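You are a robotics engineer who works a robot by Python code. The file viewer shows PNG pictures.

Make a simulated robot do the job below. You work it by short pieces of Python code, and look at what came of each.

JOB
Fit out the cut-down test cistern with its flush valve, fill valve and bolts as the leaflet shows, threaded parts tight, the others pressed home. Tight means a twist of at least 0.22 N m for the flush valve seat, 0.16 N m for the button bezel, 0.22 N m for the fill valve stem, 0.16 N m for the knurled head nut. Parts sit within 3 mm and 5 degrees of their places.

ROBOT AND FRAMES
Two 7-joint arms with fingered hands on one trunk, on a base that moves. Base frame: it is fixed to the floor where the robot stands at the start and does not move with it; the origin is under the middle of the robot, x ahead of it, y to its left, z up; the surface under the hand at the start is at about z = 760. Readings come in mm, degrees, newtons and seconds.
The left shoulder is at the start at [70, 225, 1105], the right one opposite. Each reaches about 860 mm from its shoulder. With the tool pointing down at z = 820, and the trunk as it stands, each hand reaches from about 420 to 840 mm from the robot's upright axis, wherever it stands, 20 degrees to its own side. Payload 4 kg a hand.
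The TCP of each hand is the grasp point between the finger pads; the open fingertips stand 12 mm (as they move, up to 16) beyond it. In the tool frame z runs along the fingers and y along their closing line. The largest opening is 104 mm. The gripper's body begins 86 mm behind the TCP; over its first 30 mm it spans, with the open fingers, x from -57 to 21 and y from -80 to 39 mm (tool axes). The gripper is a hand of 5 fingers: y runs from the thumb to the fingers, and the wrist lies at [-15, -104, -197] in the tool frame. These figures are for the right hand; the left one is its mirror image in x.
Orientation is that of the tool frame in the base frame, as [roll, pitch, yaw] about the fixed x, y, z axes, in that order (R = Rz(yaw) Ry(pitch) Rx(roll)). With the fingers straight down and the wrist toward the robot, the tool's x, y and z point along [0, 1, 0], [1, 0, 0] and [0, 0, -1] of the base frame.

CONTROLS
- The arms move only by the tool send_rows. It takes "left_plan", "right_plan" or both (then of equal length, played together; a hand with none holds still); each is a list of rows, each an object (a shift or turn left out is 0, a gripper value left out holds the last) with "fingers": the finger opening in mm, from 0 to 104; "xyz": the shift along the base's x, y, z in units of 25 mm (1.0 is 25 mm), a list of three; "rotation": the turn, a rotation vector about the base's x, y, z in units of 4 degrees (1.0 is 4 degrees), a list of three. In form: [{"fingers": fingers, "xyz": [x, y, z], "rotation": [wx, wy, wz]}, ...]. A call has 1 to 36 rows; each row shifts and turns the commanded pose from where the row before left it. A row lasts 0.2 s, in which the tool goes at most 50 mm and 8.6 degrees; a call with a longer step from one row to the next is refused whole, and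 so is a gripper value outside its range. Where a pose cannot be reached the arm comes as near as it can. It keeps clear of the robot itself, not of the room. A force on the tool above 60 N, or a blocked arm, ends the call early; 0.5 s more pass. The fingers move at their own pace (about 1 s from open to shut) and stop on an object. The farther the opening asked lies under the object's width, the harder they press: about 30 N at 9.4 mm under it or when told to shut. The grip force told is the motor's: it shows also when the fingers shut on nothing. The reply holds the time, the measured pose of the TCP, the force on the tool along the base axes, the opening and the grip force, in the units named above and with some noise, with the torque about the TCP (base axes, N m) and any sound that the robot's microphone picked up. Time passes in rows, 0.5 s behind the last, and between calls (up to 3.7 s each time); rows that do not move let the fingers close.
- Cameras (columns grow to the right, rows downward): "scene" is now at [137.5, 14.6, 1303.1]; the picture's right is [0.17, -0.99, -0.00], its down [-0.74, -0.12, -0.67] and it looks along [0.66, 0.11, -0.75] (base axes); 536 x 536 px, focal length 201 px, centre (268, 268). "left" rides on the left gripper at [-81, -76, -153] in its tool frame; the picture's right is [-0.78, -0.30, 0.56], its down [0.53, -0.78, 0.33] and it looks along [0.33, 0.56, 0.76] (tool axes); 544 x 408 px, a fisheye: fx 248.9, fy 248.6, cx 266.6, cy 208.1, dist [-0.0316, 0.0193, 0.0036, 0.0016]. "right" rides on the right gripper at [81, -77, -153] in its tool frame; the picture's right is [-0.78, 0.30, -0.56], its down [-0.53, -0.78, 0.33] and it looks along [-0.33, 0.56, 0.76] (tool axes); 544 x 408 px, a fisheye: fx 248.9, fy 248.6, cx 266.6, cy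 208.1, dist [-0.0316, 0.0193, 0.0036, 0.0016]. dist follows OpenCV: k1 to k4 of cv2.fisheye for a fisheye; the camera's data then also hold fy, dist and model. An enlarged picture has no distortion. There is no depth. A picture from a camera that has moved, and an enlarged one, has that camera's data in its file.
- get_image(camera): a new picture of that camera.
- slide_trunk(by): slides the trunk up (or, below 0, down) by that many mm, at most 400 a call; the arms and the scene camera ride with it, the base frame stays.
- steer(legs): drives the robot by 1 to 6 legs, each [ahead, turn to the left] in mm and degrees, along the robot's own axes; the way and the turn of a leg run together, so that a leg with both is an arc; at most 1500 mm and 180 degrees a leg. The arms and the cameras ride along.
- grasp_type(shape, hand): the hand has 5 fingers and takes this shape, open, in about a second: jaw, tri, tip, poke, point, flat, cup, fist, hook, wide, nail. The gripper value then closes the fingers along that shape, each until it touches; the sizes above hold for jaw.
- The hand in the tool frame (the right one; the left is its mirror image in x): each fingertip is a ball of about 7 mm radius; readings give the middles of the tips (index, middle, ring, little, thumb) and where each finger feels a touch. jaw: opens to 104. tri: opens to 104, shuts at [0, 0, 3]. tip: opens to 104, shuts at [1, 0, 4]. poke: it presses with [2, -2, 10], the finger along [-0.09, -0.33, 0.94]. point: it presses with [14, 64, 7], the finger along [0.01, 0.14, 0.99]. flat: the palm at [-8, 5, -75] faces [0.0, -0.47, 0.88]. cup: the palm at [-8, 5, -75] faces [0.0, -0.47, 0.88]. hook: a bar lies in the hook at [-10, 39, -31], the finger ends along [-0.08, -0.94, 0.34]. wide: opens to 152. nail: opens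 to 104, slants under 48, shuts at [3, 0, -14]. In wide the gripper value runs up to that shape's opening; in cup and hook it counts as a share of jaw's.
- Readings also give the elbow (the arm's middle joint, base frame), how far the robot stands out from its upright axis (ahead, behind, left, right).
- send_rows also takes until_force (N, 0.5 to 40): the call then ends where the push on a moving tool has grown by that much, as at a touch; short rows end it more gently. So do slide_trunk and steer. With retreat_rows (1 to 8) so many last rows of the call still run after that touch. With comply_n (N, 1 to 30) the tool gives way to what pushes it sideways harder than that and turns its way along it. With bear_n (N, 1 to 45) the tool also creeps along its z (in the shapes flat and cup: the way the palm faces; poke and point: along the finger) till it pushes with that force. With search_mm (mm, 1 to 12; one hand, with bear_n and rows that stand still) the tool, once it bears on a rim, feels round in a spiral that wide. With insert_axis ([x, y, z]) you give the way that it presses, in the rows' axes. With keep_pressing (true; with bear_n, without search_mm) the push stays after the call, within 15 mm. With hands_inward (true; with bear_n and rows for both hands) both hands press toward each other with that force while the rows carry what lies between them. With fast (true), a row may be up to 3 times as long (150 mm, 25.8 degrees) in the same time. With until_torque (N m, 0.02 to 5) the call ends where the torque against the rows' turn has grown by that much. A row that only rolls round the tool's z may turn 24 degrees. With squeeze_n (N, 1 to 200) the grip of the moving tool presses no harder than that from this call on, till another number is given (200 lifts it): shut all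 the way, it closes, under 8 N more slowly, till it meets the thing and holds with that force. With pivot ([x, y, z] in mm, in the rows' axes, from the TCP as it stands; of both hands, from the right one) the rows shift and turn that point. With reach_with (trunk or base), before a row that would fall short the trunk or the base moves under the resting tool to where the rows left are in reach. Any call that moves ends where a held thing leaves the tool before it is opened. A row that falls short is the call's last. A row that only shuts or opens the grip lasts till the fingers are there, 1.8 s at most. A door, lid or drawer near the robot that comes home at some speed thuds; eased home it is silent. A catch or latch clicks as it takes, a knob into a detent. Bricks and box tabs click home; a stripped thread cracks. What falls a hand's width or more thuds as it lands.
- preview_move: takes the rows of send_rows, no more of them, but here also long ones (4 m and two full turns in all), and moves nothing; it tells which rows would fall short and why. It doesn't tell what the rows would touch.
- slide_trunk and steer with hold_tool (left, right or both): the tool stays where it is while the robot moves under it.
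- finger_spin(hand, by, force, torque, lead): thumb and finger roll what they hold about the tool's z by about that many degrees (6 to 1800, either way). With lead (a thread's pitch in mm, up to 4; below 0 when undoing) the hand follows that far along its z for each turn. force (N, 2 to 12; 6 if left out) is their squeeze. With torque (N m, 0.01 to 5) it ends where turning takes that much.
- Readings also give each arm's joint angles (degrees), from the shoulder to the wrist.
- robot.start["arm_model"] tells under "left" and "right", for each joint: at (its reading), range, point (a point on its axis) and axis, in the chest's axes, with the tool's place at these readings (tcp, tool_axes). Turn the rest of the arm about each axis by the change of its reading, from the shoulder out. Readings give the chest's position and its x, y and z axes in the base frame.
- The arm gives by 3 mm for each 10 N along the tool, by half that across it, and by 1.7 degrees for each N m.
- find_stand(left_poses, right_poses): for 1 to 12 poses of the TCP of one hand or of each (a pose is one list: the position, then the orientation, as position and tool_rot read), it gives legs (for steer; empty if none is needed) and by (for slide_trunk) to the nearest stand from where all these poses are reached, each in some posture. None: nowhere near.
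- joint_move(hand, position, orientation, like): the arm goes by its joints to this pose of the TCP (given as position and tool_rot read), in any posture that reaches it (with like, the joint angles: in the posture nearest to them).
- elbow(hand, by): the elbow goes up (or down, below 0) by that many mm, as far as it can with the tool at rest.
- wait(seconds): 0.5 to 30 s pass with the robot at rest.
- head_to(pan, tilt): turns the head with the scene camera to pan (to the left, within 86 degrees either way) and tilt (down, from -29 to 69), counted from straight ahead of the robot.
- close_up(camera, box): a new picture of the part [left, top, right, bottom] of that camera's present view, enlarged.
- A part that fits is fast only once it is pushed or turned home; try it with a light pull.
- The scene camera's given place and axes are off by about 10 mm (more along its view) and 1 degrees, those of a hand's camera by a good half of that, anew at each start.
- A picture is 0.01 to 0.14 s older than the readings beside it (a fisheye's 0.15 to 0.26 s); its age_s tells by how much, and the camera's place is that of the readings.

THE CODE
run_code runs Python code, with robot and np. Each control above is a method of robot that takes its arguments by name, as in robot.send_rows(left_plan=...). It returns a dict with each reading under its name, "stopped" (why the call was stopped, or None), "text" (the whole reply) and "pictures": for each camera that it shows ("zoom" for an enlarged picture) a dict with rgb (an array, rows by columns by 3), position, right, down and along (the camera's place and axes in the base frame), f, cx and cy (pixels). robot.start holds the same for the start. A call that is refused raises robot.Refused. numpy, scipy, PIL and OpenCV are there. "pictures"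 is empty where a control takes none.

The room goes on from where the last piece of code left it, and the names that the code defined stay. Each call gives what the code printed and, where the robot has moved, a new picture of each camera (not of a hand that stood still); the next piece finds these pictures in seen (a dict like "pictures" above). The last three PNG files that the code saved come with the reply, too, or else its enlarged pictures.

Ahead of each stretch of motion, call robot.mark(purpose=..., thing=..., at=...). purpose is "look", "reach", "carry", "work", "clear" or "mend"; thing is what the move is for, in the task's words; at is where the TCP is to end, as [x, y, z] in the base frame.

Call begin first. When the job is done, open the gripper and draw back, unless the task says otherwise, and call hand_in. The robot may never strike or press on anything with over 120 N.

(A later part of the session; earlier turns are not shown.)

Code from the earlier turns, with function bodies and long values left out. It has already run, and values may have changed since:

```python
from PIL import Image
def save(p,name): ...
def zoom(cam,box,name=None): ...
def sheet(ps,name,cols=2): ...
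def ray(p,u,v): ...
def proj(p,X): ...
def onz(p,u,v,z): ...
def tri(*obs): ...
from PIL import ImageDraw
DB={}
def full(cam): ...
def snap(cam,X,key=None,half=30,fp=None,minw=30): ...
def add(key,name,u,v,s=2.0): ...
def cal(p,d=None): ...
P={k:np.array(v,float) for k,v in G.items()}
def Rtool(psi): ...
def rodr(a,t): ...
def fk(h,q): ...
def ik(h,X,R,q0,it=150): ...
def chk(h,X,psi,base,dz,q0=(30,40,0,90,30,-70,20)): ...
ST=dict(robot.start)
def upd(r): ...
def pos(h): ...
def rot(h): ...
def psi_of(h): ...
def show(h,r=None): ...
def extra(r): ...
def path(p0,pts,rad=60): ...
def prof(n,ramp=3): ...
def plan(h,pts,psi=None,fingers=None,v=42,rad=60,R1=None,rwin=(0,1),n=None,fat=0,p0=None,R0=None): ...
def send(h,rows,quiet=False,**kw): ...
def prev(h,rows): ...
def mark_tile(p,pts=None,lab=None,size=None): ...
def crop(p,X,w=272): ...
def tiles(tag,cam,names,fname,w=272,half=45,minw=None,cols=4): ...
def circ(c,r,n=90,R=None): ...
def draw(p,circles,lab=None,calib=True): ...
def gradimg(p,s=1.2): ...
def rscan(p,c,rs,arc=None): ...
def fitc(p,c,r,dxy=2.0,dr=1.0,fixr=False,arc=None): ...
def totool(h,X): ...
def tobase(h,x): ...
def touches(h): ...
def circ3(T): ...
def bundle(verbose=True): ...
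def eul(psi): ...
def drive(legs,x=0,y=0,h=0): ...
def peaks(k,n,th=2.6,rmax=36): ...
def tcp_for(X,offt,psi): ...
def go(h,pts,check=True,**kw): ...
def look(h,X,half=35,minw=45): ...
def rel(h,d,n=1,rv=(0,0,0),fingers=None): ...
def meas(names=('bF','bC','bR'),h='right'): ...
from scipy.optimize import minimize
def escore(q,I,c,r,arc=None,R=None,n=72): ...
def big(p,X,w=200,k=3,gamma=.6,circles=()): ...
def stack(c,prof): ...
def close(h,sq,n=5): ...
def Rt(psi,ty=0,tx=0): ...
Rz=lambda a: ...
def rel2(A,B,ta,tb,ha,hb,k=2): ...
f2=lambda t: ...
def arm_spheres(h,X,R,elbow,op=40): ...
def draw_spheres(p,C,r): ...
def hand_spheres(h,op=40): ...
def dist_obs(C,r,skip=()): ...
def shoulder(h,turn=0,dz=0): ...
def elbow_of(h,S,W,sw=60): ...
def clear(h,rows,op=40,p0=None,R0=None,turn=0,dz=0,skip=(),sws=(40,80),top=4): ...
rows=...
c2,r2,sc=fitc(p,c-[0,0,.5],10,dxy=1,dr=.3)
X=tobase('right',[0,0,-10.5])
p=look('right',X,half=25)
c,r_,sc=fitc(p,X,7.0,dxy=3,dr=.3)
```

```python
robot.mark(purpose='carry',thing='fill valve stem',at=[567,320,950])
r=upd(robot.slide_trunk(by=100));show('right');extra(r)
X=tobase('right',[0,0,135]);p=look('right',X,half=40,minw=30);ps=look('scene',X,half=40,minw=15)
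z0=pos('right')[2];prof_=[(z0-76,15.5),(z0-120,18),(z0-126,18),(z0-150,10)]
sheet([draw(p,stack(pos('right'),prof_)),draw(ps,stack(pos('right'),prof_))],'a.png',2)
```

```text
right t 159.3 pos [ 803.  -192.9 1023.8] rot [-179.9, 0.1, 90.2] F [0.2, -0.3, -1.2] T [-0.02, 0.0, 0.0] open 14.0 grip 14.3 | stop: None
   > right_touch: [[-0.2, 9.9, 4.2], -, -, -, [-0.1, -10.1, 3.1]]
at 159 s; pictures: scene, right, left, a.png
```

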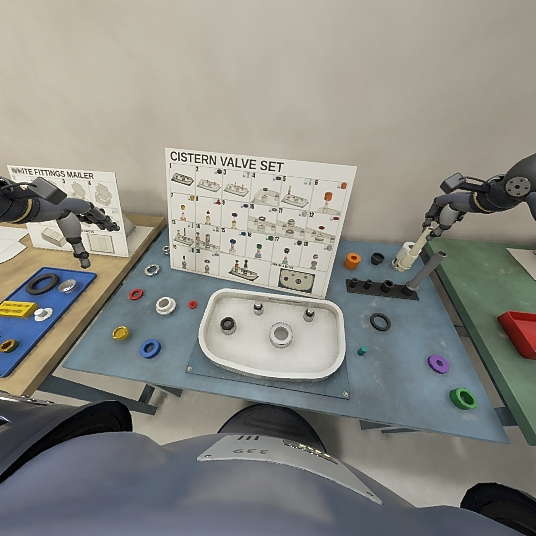

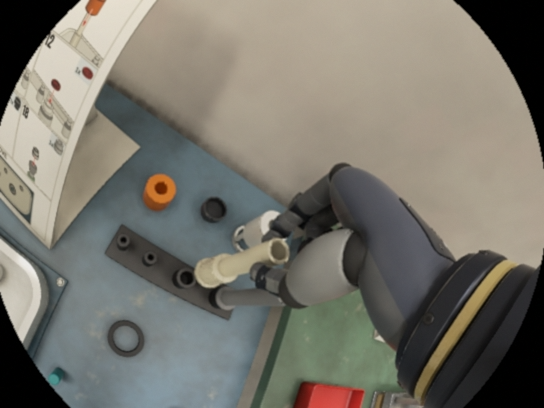

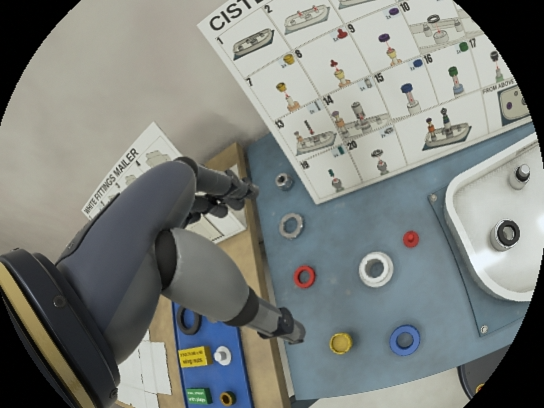

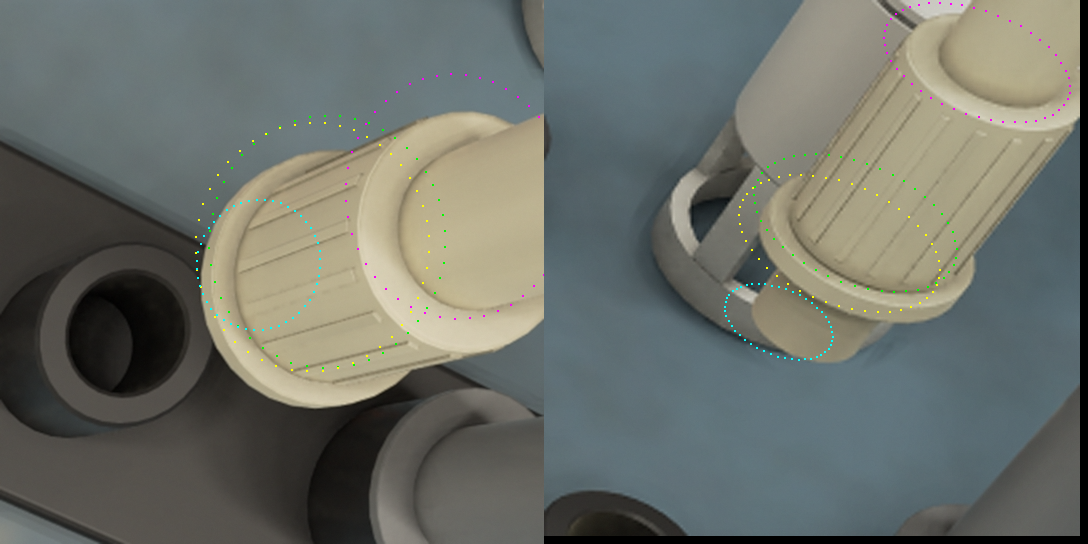

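```python
T=np.array([567.1,320.2,984])-Rtool(45)@np.array([-3,-4,0])
go('right',[(690,30,1024),T+[0,0,32],T],psi=45,rad=[150,30],rwin=(0,.9),v=38)
X=P['bF']+[0,0,30];p=look('right',X,half=40,minw=30);ps=look('scene',X,half=40,minw=15)
pt=look('right',tobase('right',[0,0,-12]),half=25);ct,r_,sc=fitc(pt,tobase('right',[-1,0,-12.5]),7.0,dxy=3,dr=.3);print('top',ct,r_,totool('right',ct))
z0=pos('right')[2];prof_=[(z0-76,15.5),(z0-126,18),(z0-150,10)]
sheet([draw(p,stack(P['bF'],prof_+[(817.5,19)])),draw(ps,stack(P['bF'],prof_+[(817.5,19)]))],'a.png',2)
```

```text
right t 163.8 pos [567.2 325.8 985.4] rot [179.8, -0.5, 135.0] F [0.7, -0.7, 0.1] T [0.02, -0.02, 0.01] open 14.0 grip 14.2 | stop: None
   > right_touch: [[-0.3, 9.0, 4.0], -, -, -, [0.7, -10.2, 2.6]]
   > right joints allow a turn about the tool's z of: [60.0, -130.0]
   q [81.4, -1.3, -81.8, 110.8, 51.5, -84.0, 63.8] elbow [591.3, -52.6, 1126.1] chest z 1171.3
top [566.6  325.65 997.89] 7.0080699946993 [  0.43  -0.49 -12.49]
at 164 s; pictures: scene, right, a.png
```

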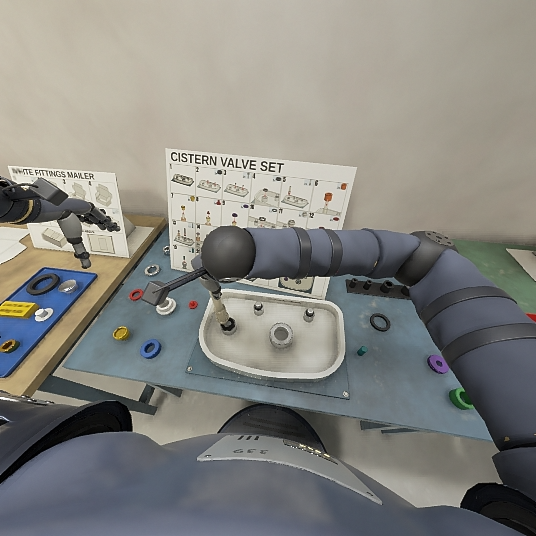

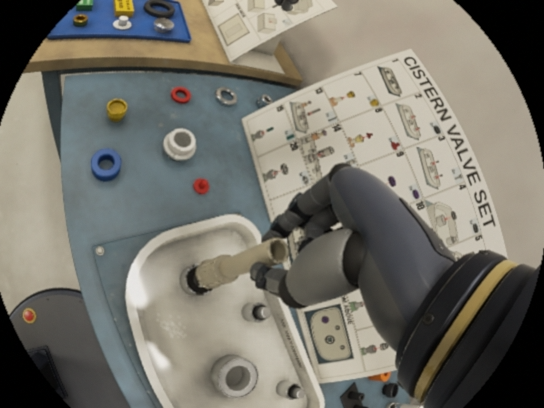

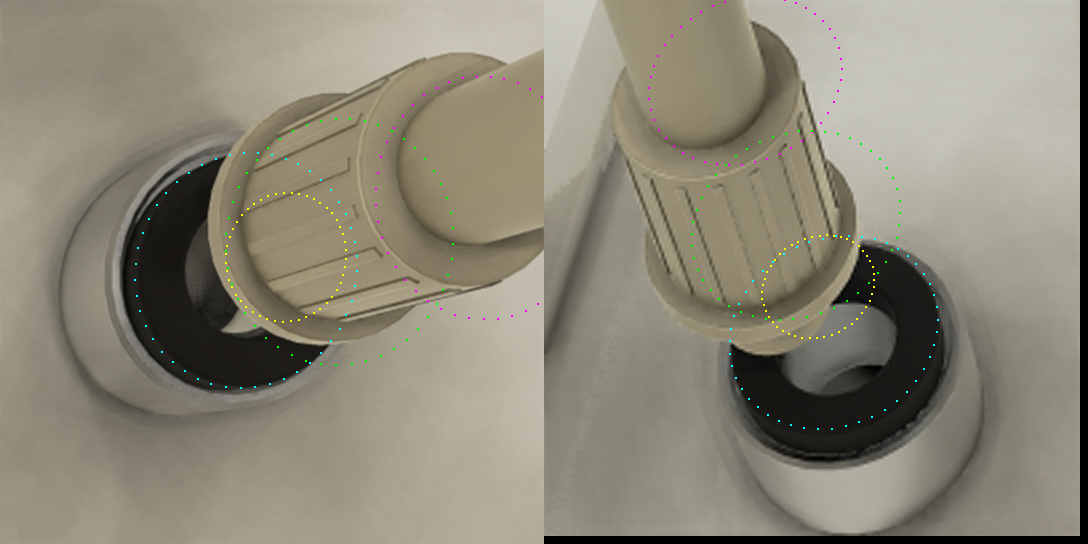

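```python
def fit2(pics,c,r,arcs,dz=4,dxy=3,fixz=False,offs=None):
    "one level circle in several pictures; returns centre"
    Q=[cal(p) for p in pics];I=[gradimg(p) for p in pics];c=np.array(c,float);offs=offs or [np.zeros(3)]*len(pics)
    def sc(x): 
        X=np.array([x[0],x[1],c[2] if fixz else x[2]]);return -sum(escore(q,i,X+o,r,a,n=48) for q,i,a,o in zip(Q,I,arcs,offs))
    gr=sorted(((sc(x),x) for x in ((c[0]+i,c[1]+j,c[2]+k) for i in np.arange(-dxy,dxy+.01,.6) for j in np.arange(-dxy,dxy+.01,.6) for k in ([0] if fixz else np.arange(-dz,dz+.01,1)))),key=lambda t:t[0])
    b=min((minimize(sc,x,method='Nelder-Mead',options=dict(initial_simplex=np.array(x)+np.vstack([np.zeros(3),.3*np.eye(3)]),xatol=.02,fatol=1e-3)) for _,x in gr[:3]),key=lambda s_:s_.fun)
    return np.array([b.x[0],b.x[1],c[2] if fixz else b.x[2]]),-b.fun/len(pics)
W0=np.array([567.1,320.2,817.3])
wa,_,s1=fitc(p,W0,11.2,fixr=True,arc=(110,260),dxy=2);wb,_,s2=fitc(ps,W0,11.2,fixr=True,arc=(150,330),dxy=2);print('washer',wa-W0,wb-W0,s1,s2)
res_=[]
for nm,z,r0 in (('knurl',z0-76,15),('flange',z0-125,18)):
    a,_,s1=fitc(p,[564,326,z],r0,fixr=True,arc=(70,280),dxy=4);b,_,s2=fitc(ps,[564,326,z],r0,fixr=True,arc=(100,320),dxy=4);print(nm,a-wa,b-wb,s1,s2);res_.append((a,b,r0))
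sheet([draw(p,[(wa,11.2)]+[(a,r0) for a,b,r0 in res_]),draw(ps,[(wb,11.2)]+[(b,r0) for a,b,r0 in res_])],'a.png',2)
```

```text
washer [0.41 0.16 0.  ] [-1.11 -0.49  0.  ] 5.140941403661876 5.083642290056916
knurl [-1.7   4.22 92.1 ] [-2.45  6.09 92.1 ] 5.02888706896225 4.354923243894374
flange [-2.41  3.65 43.1 ] [-1.93  7.58 43.1 ] 7.02221604259246 5.663361048380509
at 164 s; pictures: a.png
```

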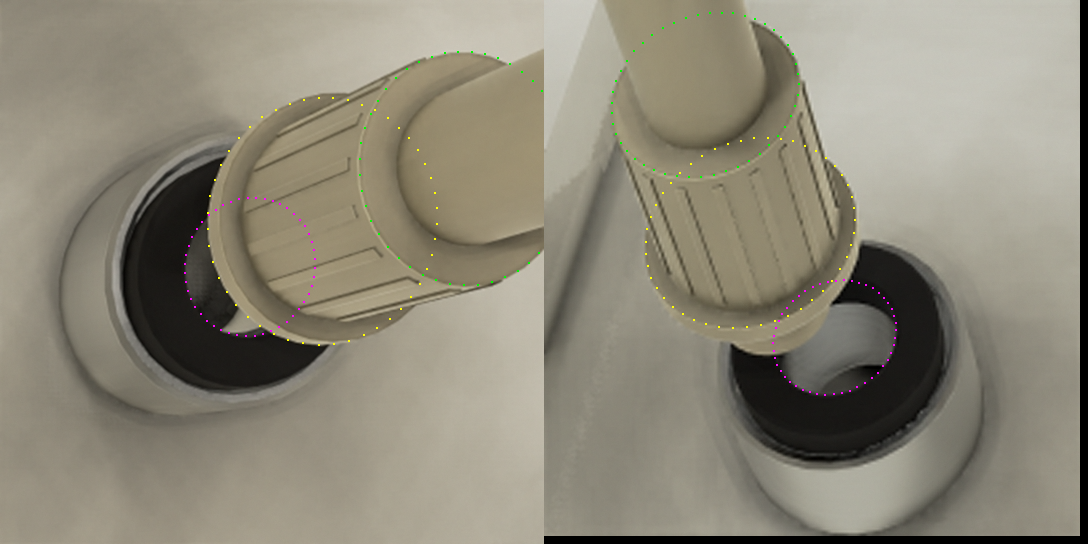

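```python
X=P['bF']+[0,0,30];p=look('right',X,half=40,minw=30);ps=look('scene',X,half=40,minw=15);print(p['age_s'],ps['age_s'],p['position'],ps['position'])
wa,_,s1=fitc(p,W0,11.2,fixr=True,arc=(110,260),dxy=2);wb,_,s2=fitc(ps,W0,11.2,fixr=True,arc=(150,330),dxy=2);print('washer',wa-W0,wb-W0,s1,s2)
res_=[]
for nm,z,r0 in (('knurl',z0-76,15),('flange',z0-125,18)):
    a,_,s1=fitc(p,[564,326,z],r0,fixr=True,arc=(70,280),dxy=4);b,_,s2=fitc(ps,[564,326,z],r0,fixr=True,arc=(100,320),dxy=4);print(nm,a-wa,b-wb,s1,s2);res_.append((a,b,r0))
for n in ('bC',):
    for cam in ('right','scene'):
        pp=look(cam,P[n],half=40,minw=15);c,r_,sc=fitc(pp,P[n],20.75,dxy=3,dr=.3);print(cam,n,c-P[n],r_)
sheet([draw(p,[(wa,11.2)]+[(a,r0) for a,b,r0 in res_]),draw(ps,[(wb,11.2)]+[(b,r0) for a,b,r0 in res_])],'a.png',2)
```

```text
0.203 0.034 [ 454.8  328.1 1137.2] [ 334.4  163.1 1369.4]
washer [0.41 0.16 0.  ] [-1.12 -0.5   0.  ] 5.024177049000826 5.077757766493464
knurl [-1.7   4.23 92.1 ] [-2.44  6.1  92.1 ] 4.914426301296605 4.358567908971987
flange [-2.41  3.65 43.1 ] [-1.92  7.59 43.1 ] 6.854434721406387 5.660671565241916
right bC [1.15 1.13 0.  ] 20.891849644869282
scene bC [-0.03  0.05  0.  ] 20.84131950244289
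at 164 s; pictures: a.png
```

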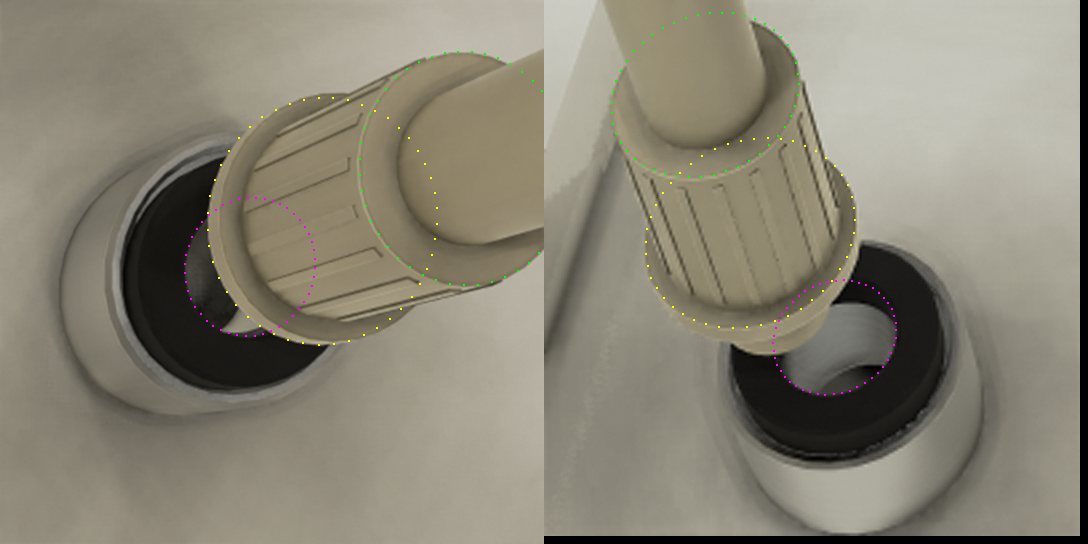

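```python
r=upd(robot.wait(seconds=0.8));show('right')
X=P['bF']+[0,0,30];p=look('right',X,half=40,minw=30);ps=look('scene',X,half=40,minw=15);z0=pos('right')[2]
wa,_,s1=fitc(p,W0,11.2,fixr=True,arc=(110,260),dxy=2);wb,_,s2=fitc(ps,W0,11.2,fixr=True,arc=(150,330),dxy=2);print('washer',wa-W0,wb-W0,s1,s2)
res_=[]
for nm,z,r0 in (('knurl',z0-76,15),('flange',z0-125,18)):
    a,_,s1=fitc(p,[564,326,z],r0,fixr=True,arc=(70,280),dxy=4);b,_,s2=fitc(ps,[564,326,z],r0,fixr=True,arc=(100,320),dxy=4);print(nm,a-wa,b-wb,s1,s2);res_.append((a,b,r0))
pt=look('right',tobase('right',[0,0,-12]),half=25);ct,r_,sc=fitc(pt,tobase('right',[0,0,-12.5]),7.0,dxy=3,dr=.3);print('top',ct-wa,r_)
sheet([draw(p,[(wa,11.2)]+[(a,r0) for a,b,r0 in res_]),draw(ps,[(wb,11.2)]+[(b,r0) for a,b,r0 in res_])],'a.png',2)
```

```text
right t 164.6 pos [567.4 325.6 985.6] rot [179.8, -0.5, 135.0] F [0.1, 0.6, 0.1] T [0.02, 0.0, 0.0] open 14.0 grip 13.8 | stop: None
washer [0.24 0.02 0.  ] [-1.17 -0.6   0.  ] 4.827642992327464 5.016615486997064
knurl [-2.02  5.1  92.3 ] [-1.37  5.07 92.3 ] 4.859312771360106 4.297465880035258
flange [-3.31  5.18 43.3 ] [-0.31  6.07 43.3 ] 6.893455963810989 5.451891373994911
top [ -0.25   5.06 180.8 ] 6.977829548317723
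at 165 s; pictures: scene, a.png
```

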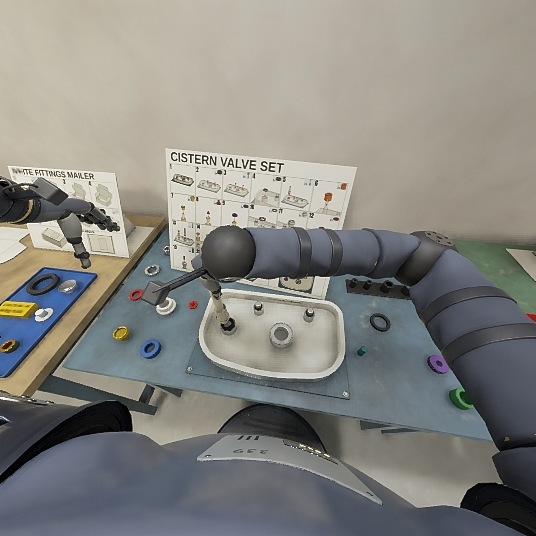

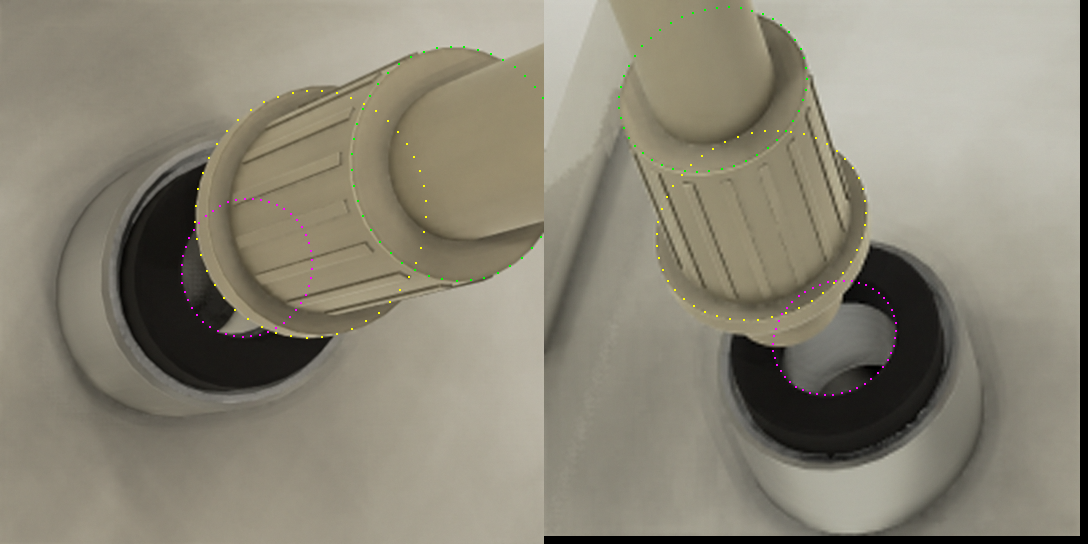

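```python
rows=plan('right',[pos('right')+[1.2,-5.5,-6],pos('right')+[1.2,-5.5,-12]],n=7,rad=4)+rel('right',[0,0,-33],9)
r=send('right',rows,until_force=3)
X=P['bF']+[0,0,20];p=look('right',X,half=40,minw=30);ps=look('scene',X,half=40,minw=15)
sheet([big(p,X,400,1),big(ps,X,400,1)],'a.png',2)
```

```text
right t 167.9 pos [567.7 320.1 955.3] rot [179.9, -0.5, 135.0] F [0.3, -0.1, -0.1] T [0.01, 0.03, 0.0] open 14.0 grip 14.4 | stop: stopped in row 14 (right hand): the force on the tool changed by as much as was asked; the commanded pose now lies on the row's line, as far along as the tool got
   > right_touch: [[0.1, 9.3, 4.3], -, -, -, [0.5, -9.8, 3.5]]
   > right joints allow a turn about the tool's z of: [70.0, -140.0]
   > stopped in row 14 (right hand): the force on the tool changed by as much as was asked; the commanded pose now lies on the row's line, as far along as the tool got
at 168 s; pictures: scene, right, a.png
```

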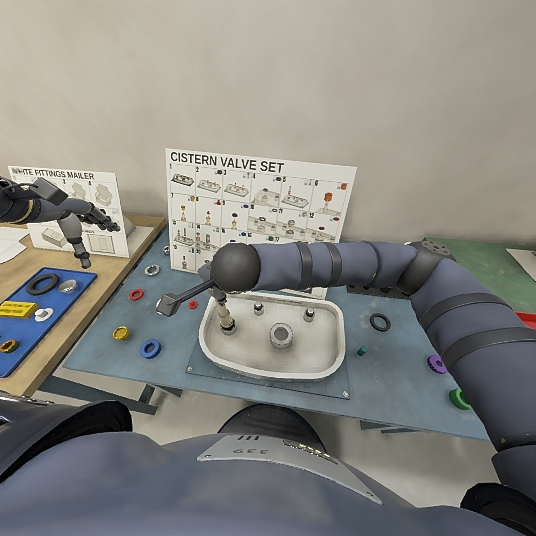

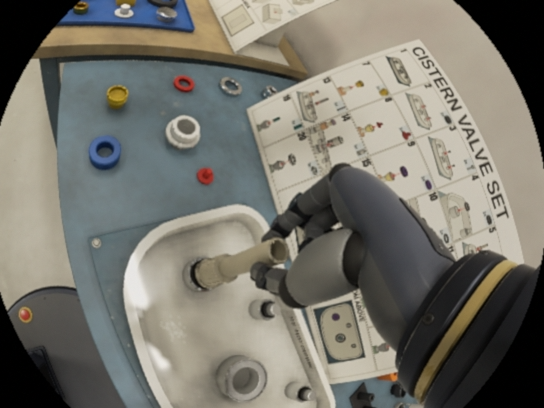

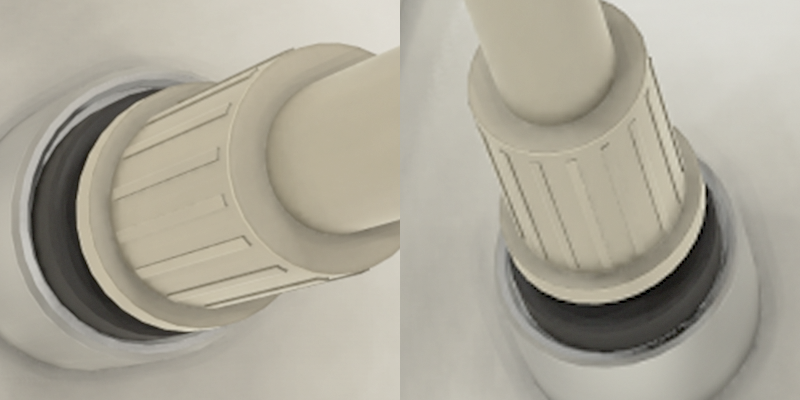

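```python
def stemz(z,tag=''):
    X=P['bF']+[0,0,50];p=look('right',X,half=45,minw=30);ps=look('scene',X,half=45,minw=15)
    out=[]
    for pp,arc in ((p,(110,250)),(ps,(140,290))):
        q=cal(pp);I=gradimg(pp);w,_,_=fitc(pp,[567.1,320.2,809.5],22.3,fixr=True,arc=(arc[0]+10,arc[1]-10),dxy=2)
        zs=np.arange(z-10,z+4,.2);sc=[escore(q,I,np.array([w[0],w[1],zz]),15,arc) for zz in zs];out.append(round(float(zs[int(np.argmax(sc))]),1))
    print('knurl top z',out);return p,ps
a1,a2=stemz(879)
robot.mark(purpose='work',thing='screw in the fill valve stem',at=[567.5,320,947])
r=upd(robot.finger_spin(hand='right',by=360,force=8,torque=0.29,lead=2.5));show('right');extra(r)
b1,b2=stemz(877)
X=P['bF']+[0,0,20]
sheet([big(x,X,300,1) for x in (a1,b1,a2,b2)],'a.png',4)
```

```text
knurl top z [882.8, 879.0]
right t 179.1 pos [568.3 319.1 953.1] rot [179.8, -0.5, 135.0] F [-0.7, 0.1, -0.1] T [-0.01, 0.05, 0.0] open 0.0 grip 9.6 | stop: the jaws are shut, and hold nothing
   > left_mean force: [0.06, -0.01, -0.03]
   > right_mean force: [-0.07, 0.2, -0.14]
   > fingers rolled: 21.0
   > strokes: 2
knurl top z [867.0, 868.0]
at 179 s; pictures: scene, right, a.png
```

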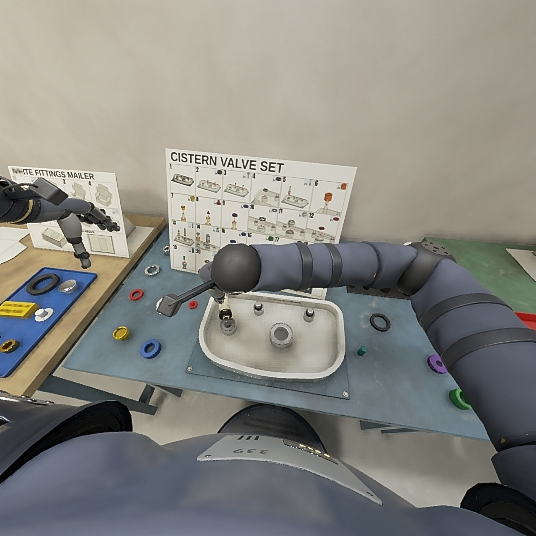

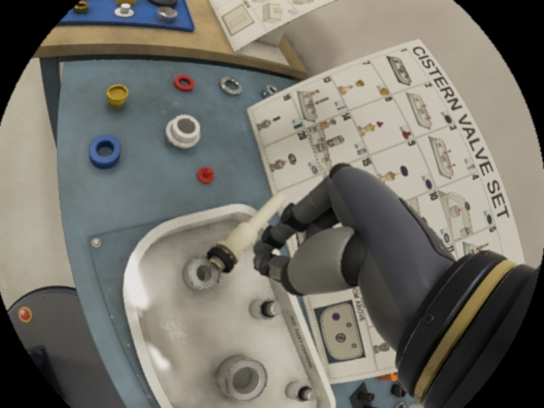

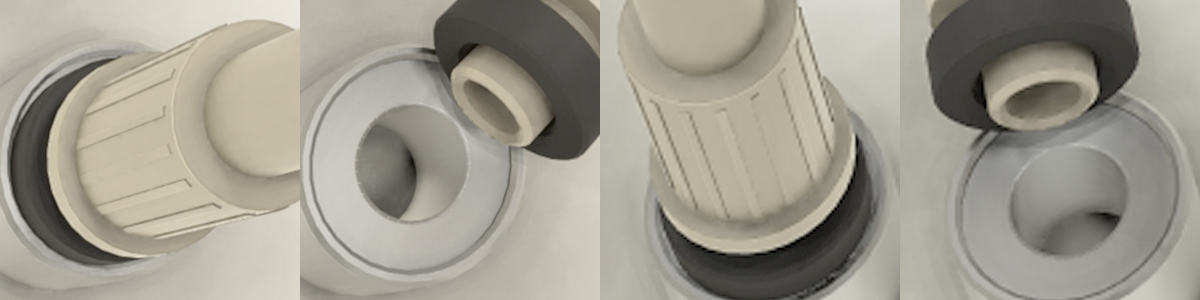

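```python
print(r['text'][-700:])
X=np.array([640,365,815.]);p=look('right',X,half=110,minw=30);ps=look('scene',X,half=110,minw=15);pl=look('left',X,half=110,minw=30)
sheet([big(x,X,544,1,gamma=.8) for x in (p,ps,pl)],'a.png',3)
```

```text
ce: [-0.07, 0.2, -0.14]
right_torque: [-0.01, 0.05, 0.0]
right_opening: 0.0
right_finger_force: 9.6
right_shape: tip
right_fingertips: [[4.9, 2.5, 3.7], [-8.0, -2.2, -59.2], [-25.3, -5.0, -66.6], [-36.5, -5.0, -70.8], [0.8, -6.5, 2.8]]
right_joint angles: [78.1, 0.3, -84.8, 111.6, 47.6, -82.0, 64.0]
right_elbow: [586.8, -63.7, 1104.6]
trunk travel left (down, up): [-666.0, 274.0]
robot x, y, heading: [199.0, 147.5, -0.9]
stands out: [473.0, 270.0, 604.0, 308.0]
chest position: [196.3, 150.1, 1171.3]
chest axes: [[0.9999, -0.0154, -0.0001], [0.0154, 0.9999, -0.0002], [0.0001, 0.0002, 1.0]]
head pan, tilt: [9.5, 48.3]
fingers rolled: 21.0
strokes: 2
stopped: the jaws are shut, and hold nothing
at 179 s; pictures: a.png
```

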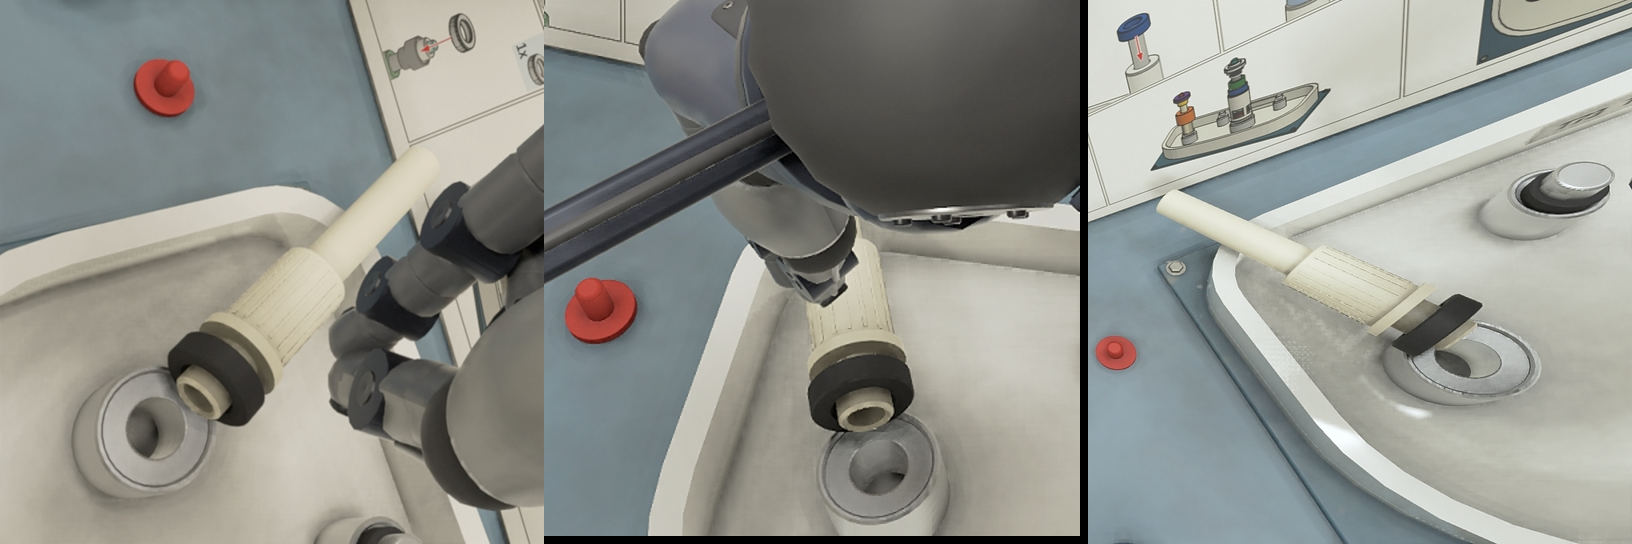

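```python
qa,qs,ql=cal(p),cal(ps),cal(pl)
A_,e=tri((qa,198,397),(qs,322,413));print('spigot end',A_,e,proj(ql,A_))
B_,e=tri((qa,426,161),(ql,78,201));print('top end',B_,e,np.linalg.norm(B_-A_),(B_-A_)/np.linalg.norm(B_-A_))
def cylpts(A,u,s_,r):
    a=np.cross(u,[0,0,1.]);a/=np.linalg.norm(a);b=np.cross(u,a);return circ(A+u*s_,r,40,np.stack([a,b,u],1))
def drawpts(p,sets):
    im=Image.fromarray(np.asarray(p['rgb']).astype('uint8')).copy();d=ImageDraw.Draw(im);q=cal(p)
    for i,S_ in enumerate(sets):
        col=[(255,0,255),(0,255,0),(255,255,0),(0,255,255),(255,120,0),(255,0,0)][i%6]
        for u,v in proj(q,S_): d.rectangle([u-.5,v-.5,u+.5,v+.5],fill=col)
    return im
u_=(B_-A_)/np.linalg.norm(B_-A_)
sets=[cylpts(A_,u_,0,10),cylpts(A_,u_,7,19),cylpts(A_,u_,16,19),cylpts(A_,u_,25,18),cylpts(A_,u_,75,15),cylpts(A_,u_,164,10)]
X=A_+u_*15;p2=look('right',X,half=40,minw=30);ps2=look('scene',X,half=40,minw=15);pl2=look('left',X,half=45,minw=30);pl3=look('left',B_-u_*30,half=50,minw=30)
sheet([drawpts(x,sets) for x in (p2,ps2,pl2,pl3)],'a.png',2)
```

```text
spigot end [578.4  325.36 826.69] [0.3, 0.3] [[362.26 333.85]]
top end [720.5  392.76 829.63] [0.6, 0.6] 157.298996101318 [0.9  0.43 0.02]
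at 179 s; pictures: a.png
```

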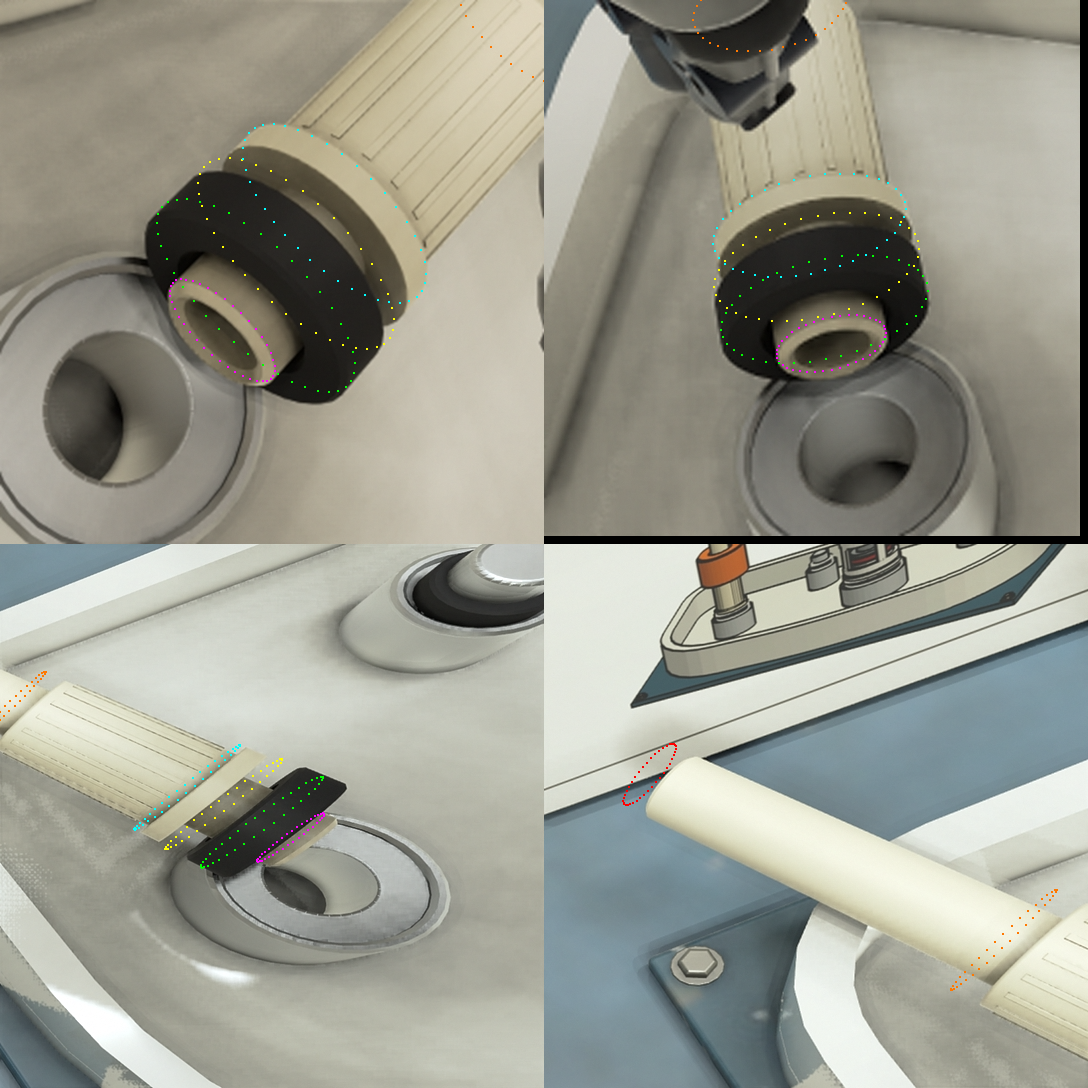

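```python
p3=look('right',B_-u_*20,half=40,minw=30)
A_,e=tri((cal(p2),222,330),(cal(ps2),287,345),(cal(pl2),300,300));print(A_,e)
for cam in ('right','scene','left'):
    pp=look(cam,P['bF'],half=35,minw=15);c,r_,sc=fitc(pp,P['bF'],10.75,dxy=3,dr=.3);print(cam,c-P['bF'],r_)
u_=(B_-A_)/np.linalg.norm(B_-A_);print(u_,np.linalg.norm(B_-A_))
sets=[cylpts(A_,u_,0,10),cylpts(A_,u_,7,19),cylpts(A_,u_,16,19),cylpts(A_,u_,25,18),cylpts(A_,u_,120,10),cylpts(A_,u_,np.linalg.norm(B_-A_),10)]
sheet([drawpts(x,sets) for x in (p2,p3,pl2,pl3)],'a.png',2)
```

```text
[576.71 325.24 829.05] [0.7, 0.6, 1.0]
right [0.02 0.02 0.  ] 11.25920947375645
scene [-0.25 -0.12  0.  ] 10.939634586581237
left [-1.25 -0.37  0.  ] 11.367496386261923
[0.91 0.43 0.  ] 158.8493425226521
at 179 s; pictures: a.png
```

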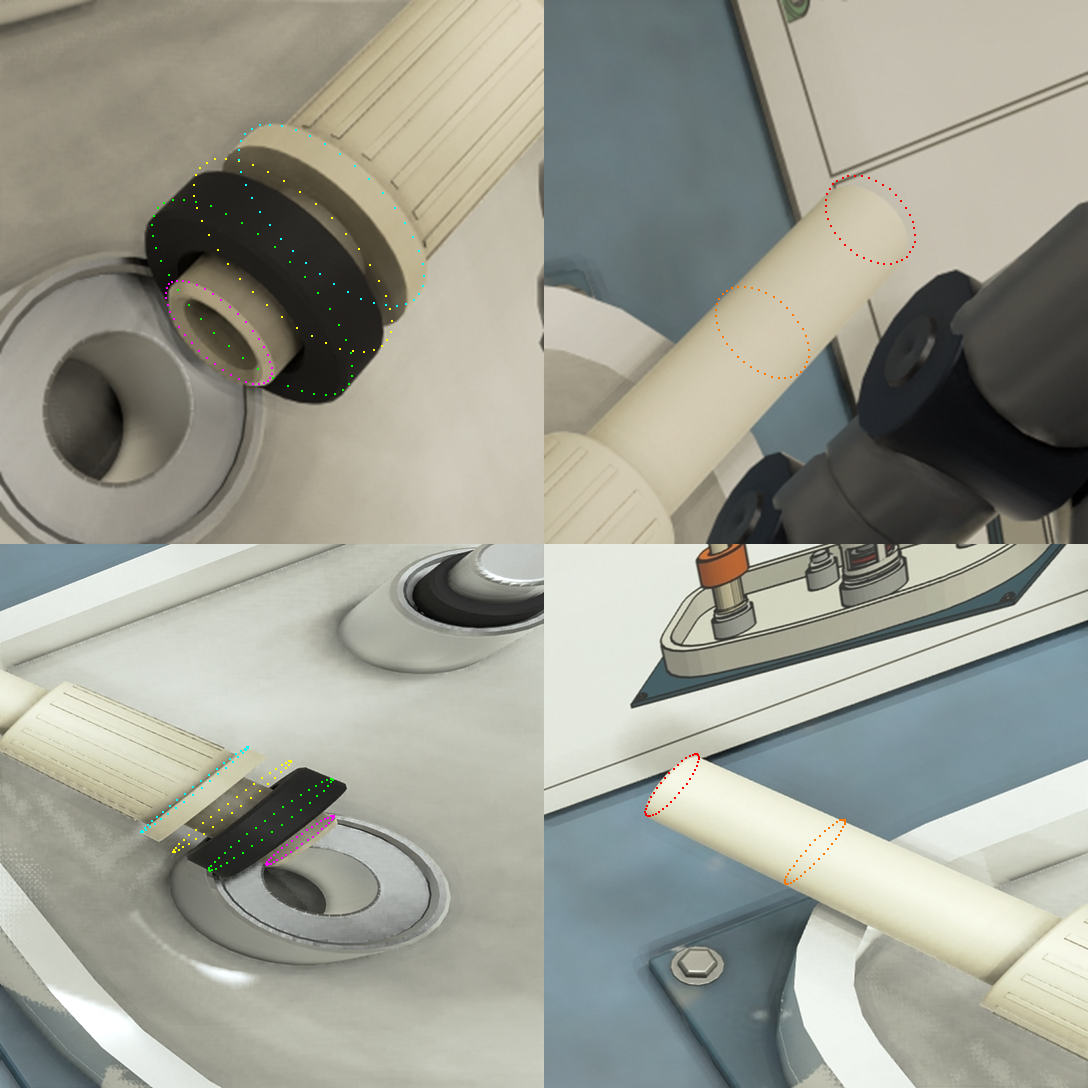

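```python
def tochest(X,R,dz=0):
    A=np.array(ST['chest axes']);return A@(np.array(X)-np.array(ST['chest position'])-[0,0,dz]),A@R
def turn_range(h,X,psi0,dz=0,q0=None):
    Xc,Rc=tochest(X,Rtool(psi0),dz);qs,e,_=ik(h,Xc,Rc,q0 if q0 is not None else (40,40,-40,120,40,-80,20));out=[]
    for sg in (1,-1):
        q=qs.copy();a=0
        while a<300:
            Xc,Rc=tochest(X,Rtool(psi0+sg*(a+10)),dz);q2,e,_=ik(h,Xc,Rc,q,it=30)
            if e>1: break
            q=q2;a+=10
        out.append(psi0+sg*a)
    print(h,X,'dz',dz,'psi range',out,'q',qs.round());return out
for dz in (0,100,200): turn_range('left',(567,320,955),-65,dz)
for dz in (0,100): turn_range('right',(567,320,955),45,dz)
```

```text
left (567, 320, 955) dz 0 psi range [-45, -265] q [ 50.  72. -50. 137.  85. -62.  -4.]
left (567, 320, 955) dz 100 psi range [-25, -265] q [ 29.  67. -48. 132.  70. -55. -10.]
left (567, 320, 955) dz 200 psi range [95, -275] q [ 17.  61. -50. 121.  61. -46. -18.]
right (567, 320, 955) dz 0 psi range [185, -15] q [ 88.   0. -92. 111.  53. -74.  71.]
right (567, 320, 955) dz 100 psi range [185, -25] q [ 64.   1. -90. 107.  33. -77.  60.]
at 179 s; pictures: none, as the robot has not moved
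```

```python
def both(rl,rr_,**kw):
    n=max(len(rl),len(rr_));z={'xyz':[0,0,0],'rotation':[0,0,0]}
    rl=rl+[dict(z) for i in range(n-len(rl))];rr_=rr_+[dict(z) for i in range(n-len(rr_))]
    t=robot.preview_move(left_plan=rl,right_plan=rr_)['text']
    if not t.startswith('every row is in reach'): print('NOT SENT',t[:500]);return None
    r=upd(robot.send_rows(left_plan=rl,right_plan=rr_,**kw));show('left');show('right');extra(r);return r
still=lambda n=2: [{'xyz':[0,0,0],'rotation':[0,0,0]} for i in range(n)]
AX=np.array([np.cos(np.radians(25.2)),np.sin(np.radians(25.2)),0]);PIN=B_-AX*12.5;print(PIN)
robot.mark(purpose='mend',thing='toppled fill valve stem',at=[float(PIN[0]),float(PIN[1]),833.0])
upd(robot.grasp_type(shape='tip',hand='left'))
rl=plan('left',[PIN+[-5,20,110],PIN+[0,0,34]],psi=-64.8,fingers=42,rad=60,rwin=(0,.9),v=30)+still()
rr_=plan('right',[(640,0,945)],psi=20,fingers=40,n=11)
clear('left',rl,op=60)
both(rl,rr_)
pl=look('left',PIN-AX*15,half=40);pr=look('right',PIN-AX*15,half=40,minw=20)
sets=[cylpts(A_,u_,120,10),cylpts(A_,u_,146.3,10),cylpts(A_,u_,158.8,10)]
sheet([drawpts(x,sets) for x in (pl,pr)],'a.png',2)
```

```text
[709.19 387.44 829.63]
clearance (mm,row,sphere): [('leaflet', (85, 15, 17)), ('boltL', (126, 15, 23)), ('white', (131, 13, 22)), ('yellow', (136, 15, 38))] reach 321..439
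left t 183.4 pos [708.2 388.5 864.4] rot [180.0, 0.2, 25.2] F [-0.1, 0.5, 0.4] T [0.03, -0.01, -0.02] open 41.5 grip 0.2 | stop: None
right t 183.4 pos [639.1  -0.6 942.9] rot [-179.8, 0.5, 110.1] F [0.6, -0.3, -0.2] T [-0.01, 0.0, -0.01] open 40.6 grip 0.0 | stop: None
   > left_mean force: [-0.38, -0.41, -0.09]
   > right_mean force: [0.09, -0.09, 0.09]
   > left joints allow a turn about the tool's z of: [150.0, -110.0]
   > right joints allow a turn about the tool's z of: [100.0, -230.0]
at 183 s; pictures: scene, right, left, a.png
```

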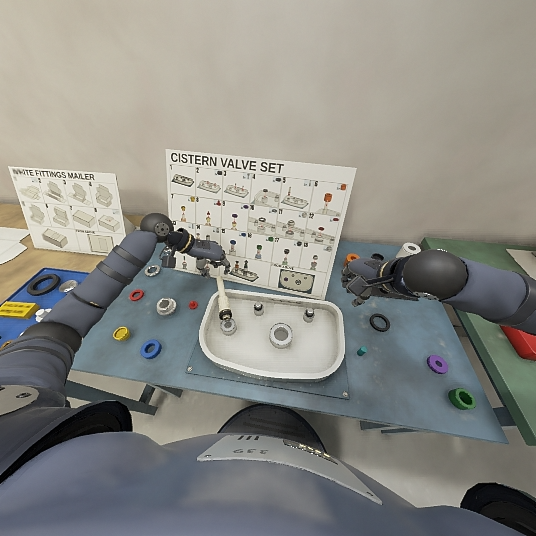

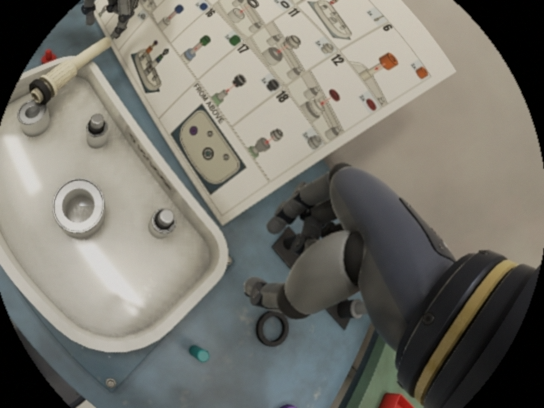

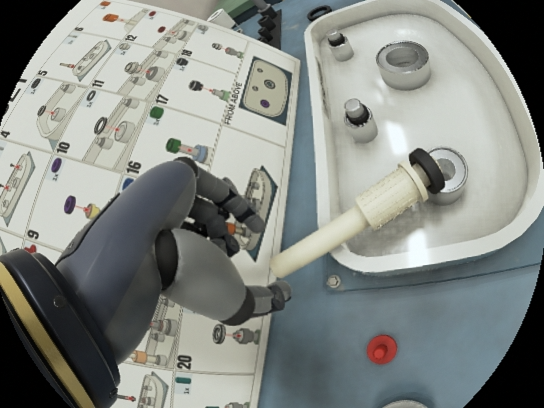

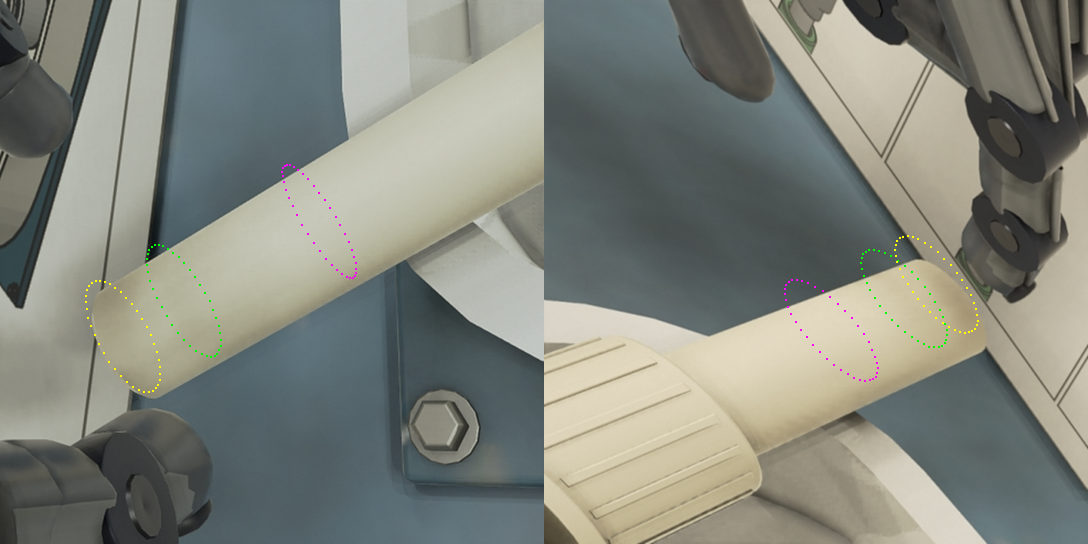

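```python
B2_,e=tri((cal(pl),125,343),(cal(pr),400,306));print(B2_,e,B2_-B_,np.linalg.norm(B2_-A_))
u2=(B2_-A_)/np.linalg.norm(B2_-A_);PIN=B2_-u2*12.5;print(PIN,totool('left',PIN))
```

```text
[722.49 393.28 824.33] [0.9, 0.9] [ 1.99  0.51 -5.3 ] 160.93742895285536
[711.17 387.99 824.7 ] [ 2.61  1.72 39.69]
at 183 s; pictures: none, as the robot has not moved
```

```python
d=np.array([711,388,825.3])-tobase('left',[0,0,3.6]);print(d)
r=send('left',rel('left',[d[0],d[1],-18],2)+rel('left',[0,0,d[2]+18],2),quiet=True)
close('left',12);print(ST['left_fingertips'])
pl=look('left',PIN-AX*10,half=35);pr=look('right',A_+AX*10,half=40,minw=20)
sheet([big(pl,PIN,400,1,gamma=1),big(pr,A_,400,1,gamma=.8)],'a.png',2)
```

```text
[  2.81  -0.49 -35.5 ]
left t 186.9 pos [711.7 387.1 827.4] rot [-179.9, 0.2, 25.2] F [-0.2, -0.3, 0.3] T [-0.02, -0.01, 0.01] open 14.9 grip 11.8 | stop: None
   > left_mean force: [0.02, 0.13, 0.03]
   > left_touch: [[0.1, 11.3, 2.8], -, -, -, [0.0, -7.8, 2.9]]
   > right_mean force: [0.03, 0.03, -0.04]
   > left joints allow a turn about the tool's z of: [150.0, -140.0]
[[0.1, 15.0, 4.2], [8.0, -3.2, -56.7], [24.8, -6.1, -64.4], [35.8, -7.1, -69.3], [0.5, -12.8, 2.8]]
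at 188 s; pictures: scene, left, a.png
```

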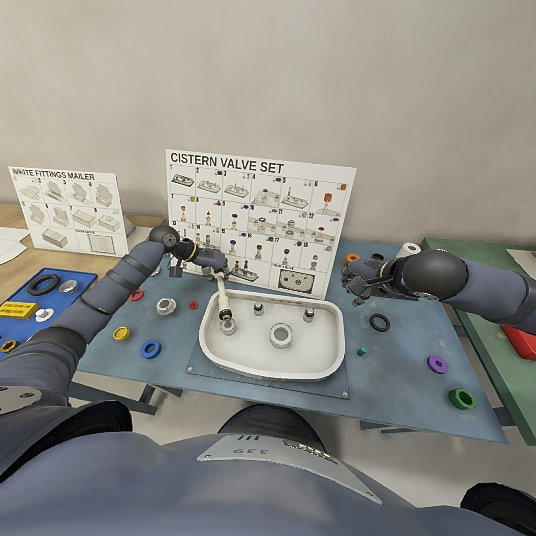

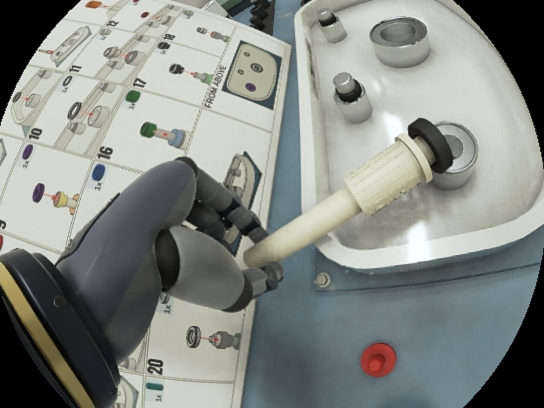

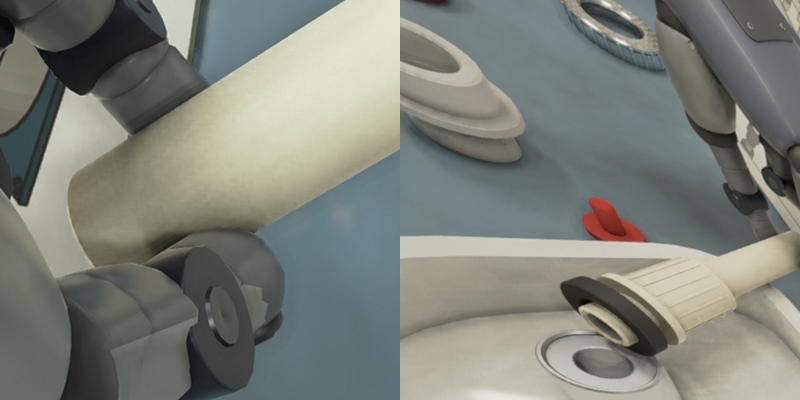

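```python
def arcpt(th,c,R=141.): a=np.radians(th+7.7);return AX*(c+R*np.cos(a))+np.array([0,0,810+R*np.sin(a)])
def rows_from(pts): return [{'xyz':[float(x)/25 for x in (b-a)],'rotation':[0,0,0]} for a,b in zip(pts[:-1],pts[1:])]
ths=-1.8+41.8*prof(10);pts=[arcpt(t,19-3*min(1,(t+1.8)/20)) for t in ths];LASTP=pts[-1]
r=send('left',rows_from(pts)+still())
def views3(X,half=45,w=400):
    return [big(look(c,X,half=half,minw=m),X,w,1,gamma=.75) for c,m in (('left',30),('right',20),('scene',15))]
sheet(views3(P['bF']+AX*10+[0,0,12]),'a.png',3)
```

```text
left t 190.6 pos [667.1 368.6 917.2] rot [-179.9, 0.1, 25.3] F [-0.9, 0.1, -0.7] T [0.03, -0.04, -0.04] open 15.9 grip 11.8 | stop: None
   > left_mean force: [-0.37, -0.31, -0.56]
   > left_touch: [[-1.6, 10.3, 3.2], -, -, -, [-0.5, -8.5, 3.3]]
   > right_mean force: [0.28, -0.09, -0.09]
   > left joints allow a turn about the tool's z of: [170.0, -90.0]
at 191 s; pictures: scene, left, a.png
```

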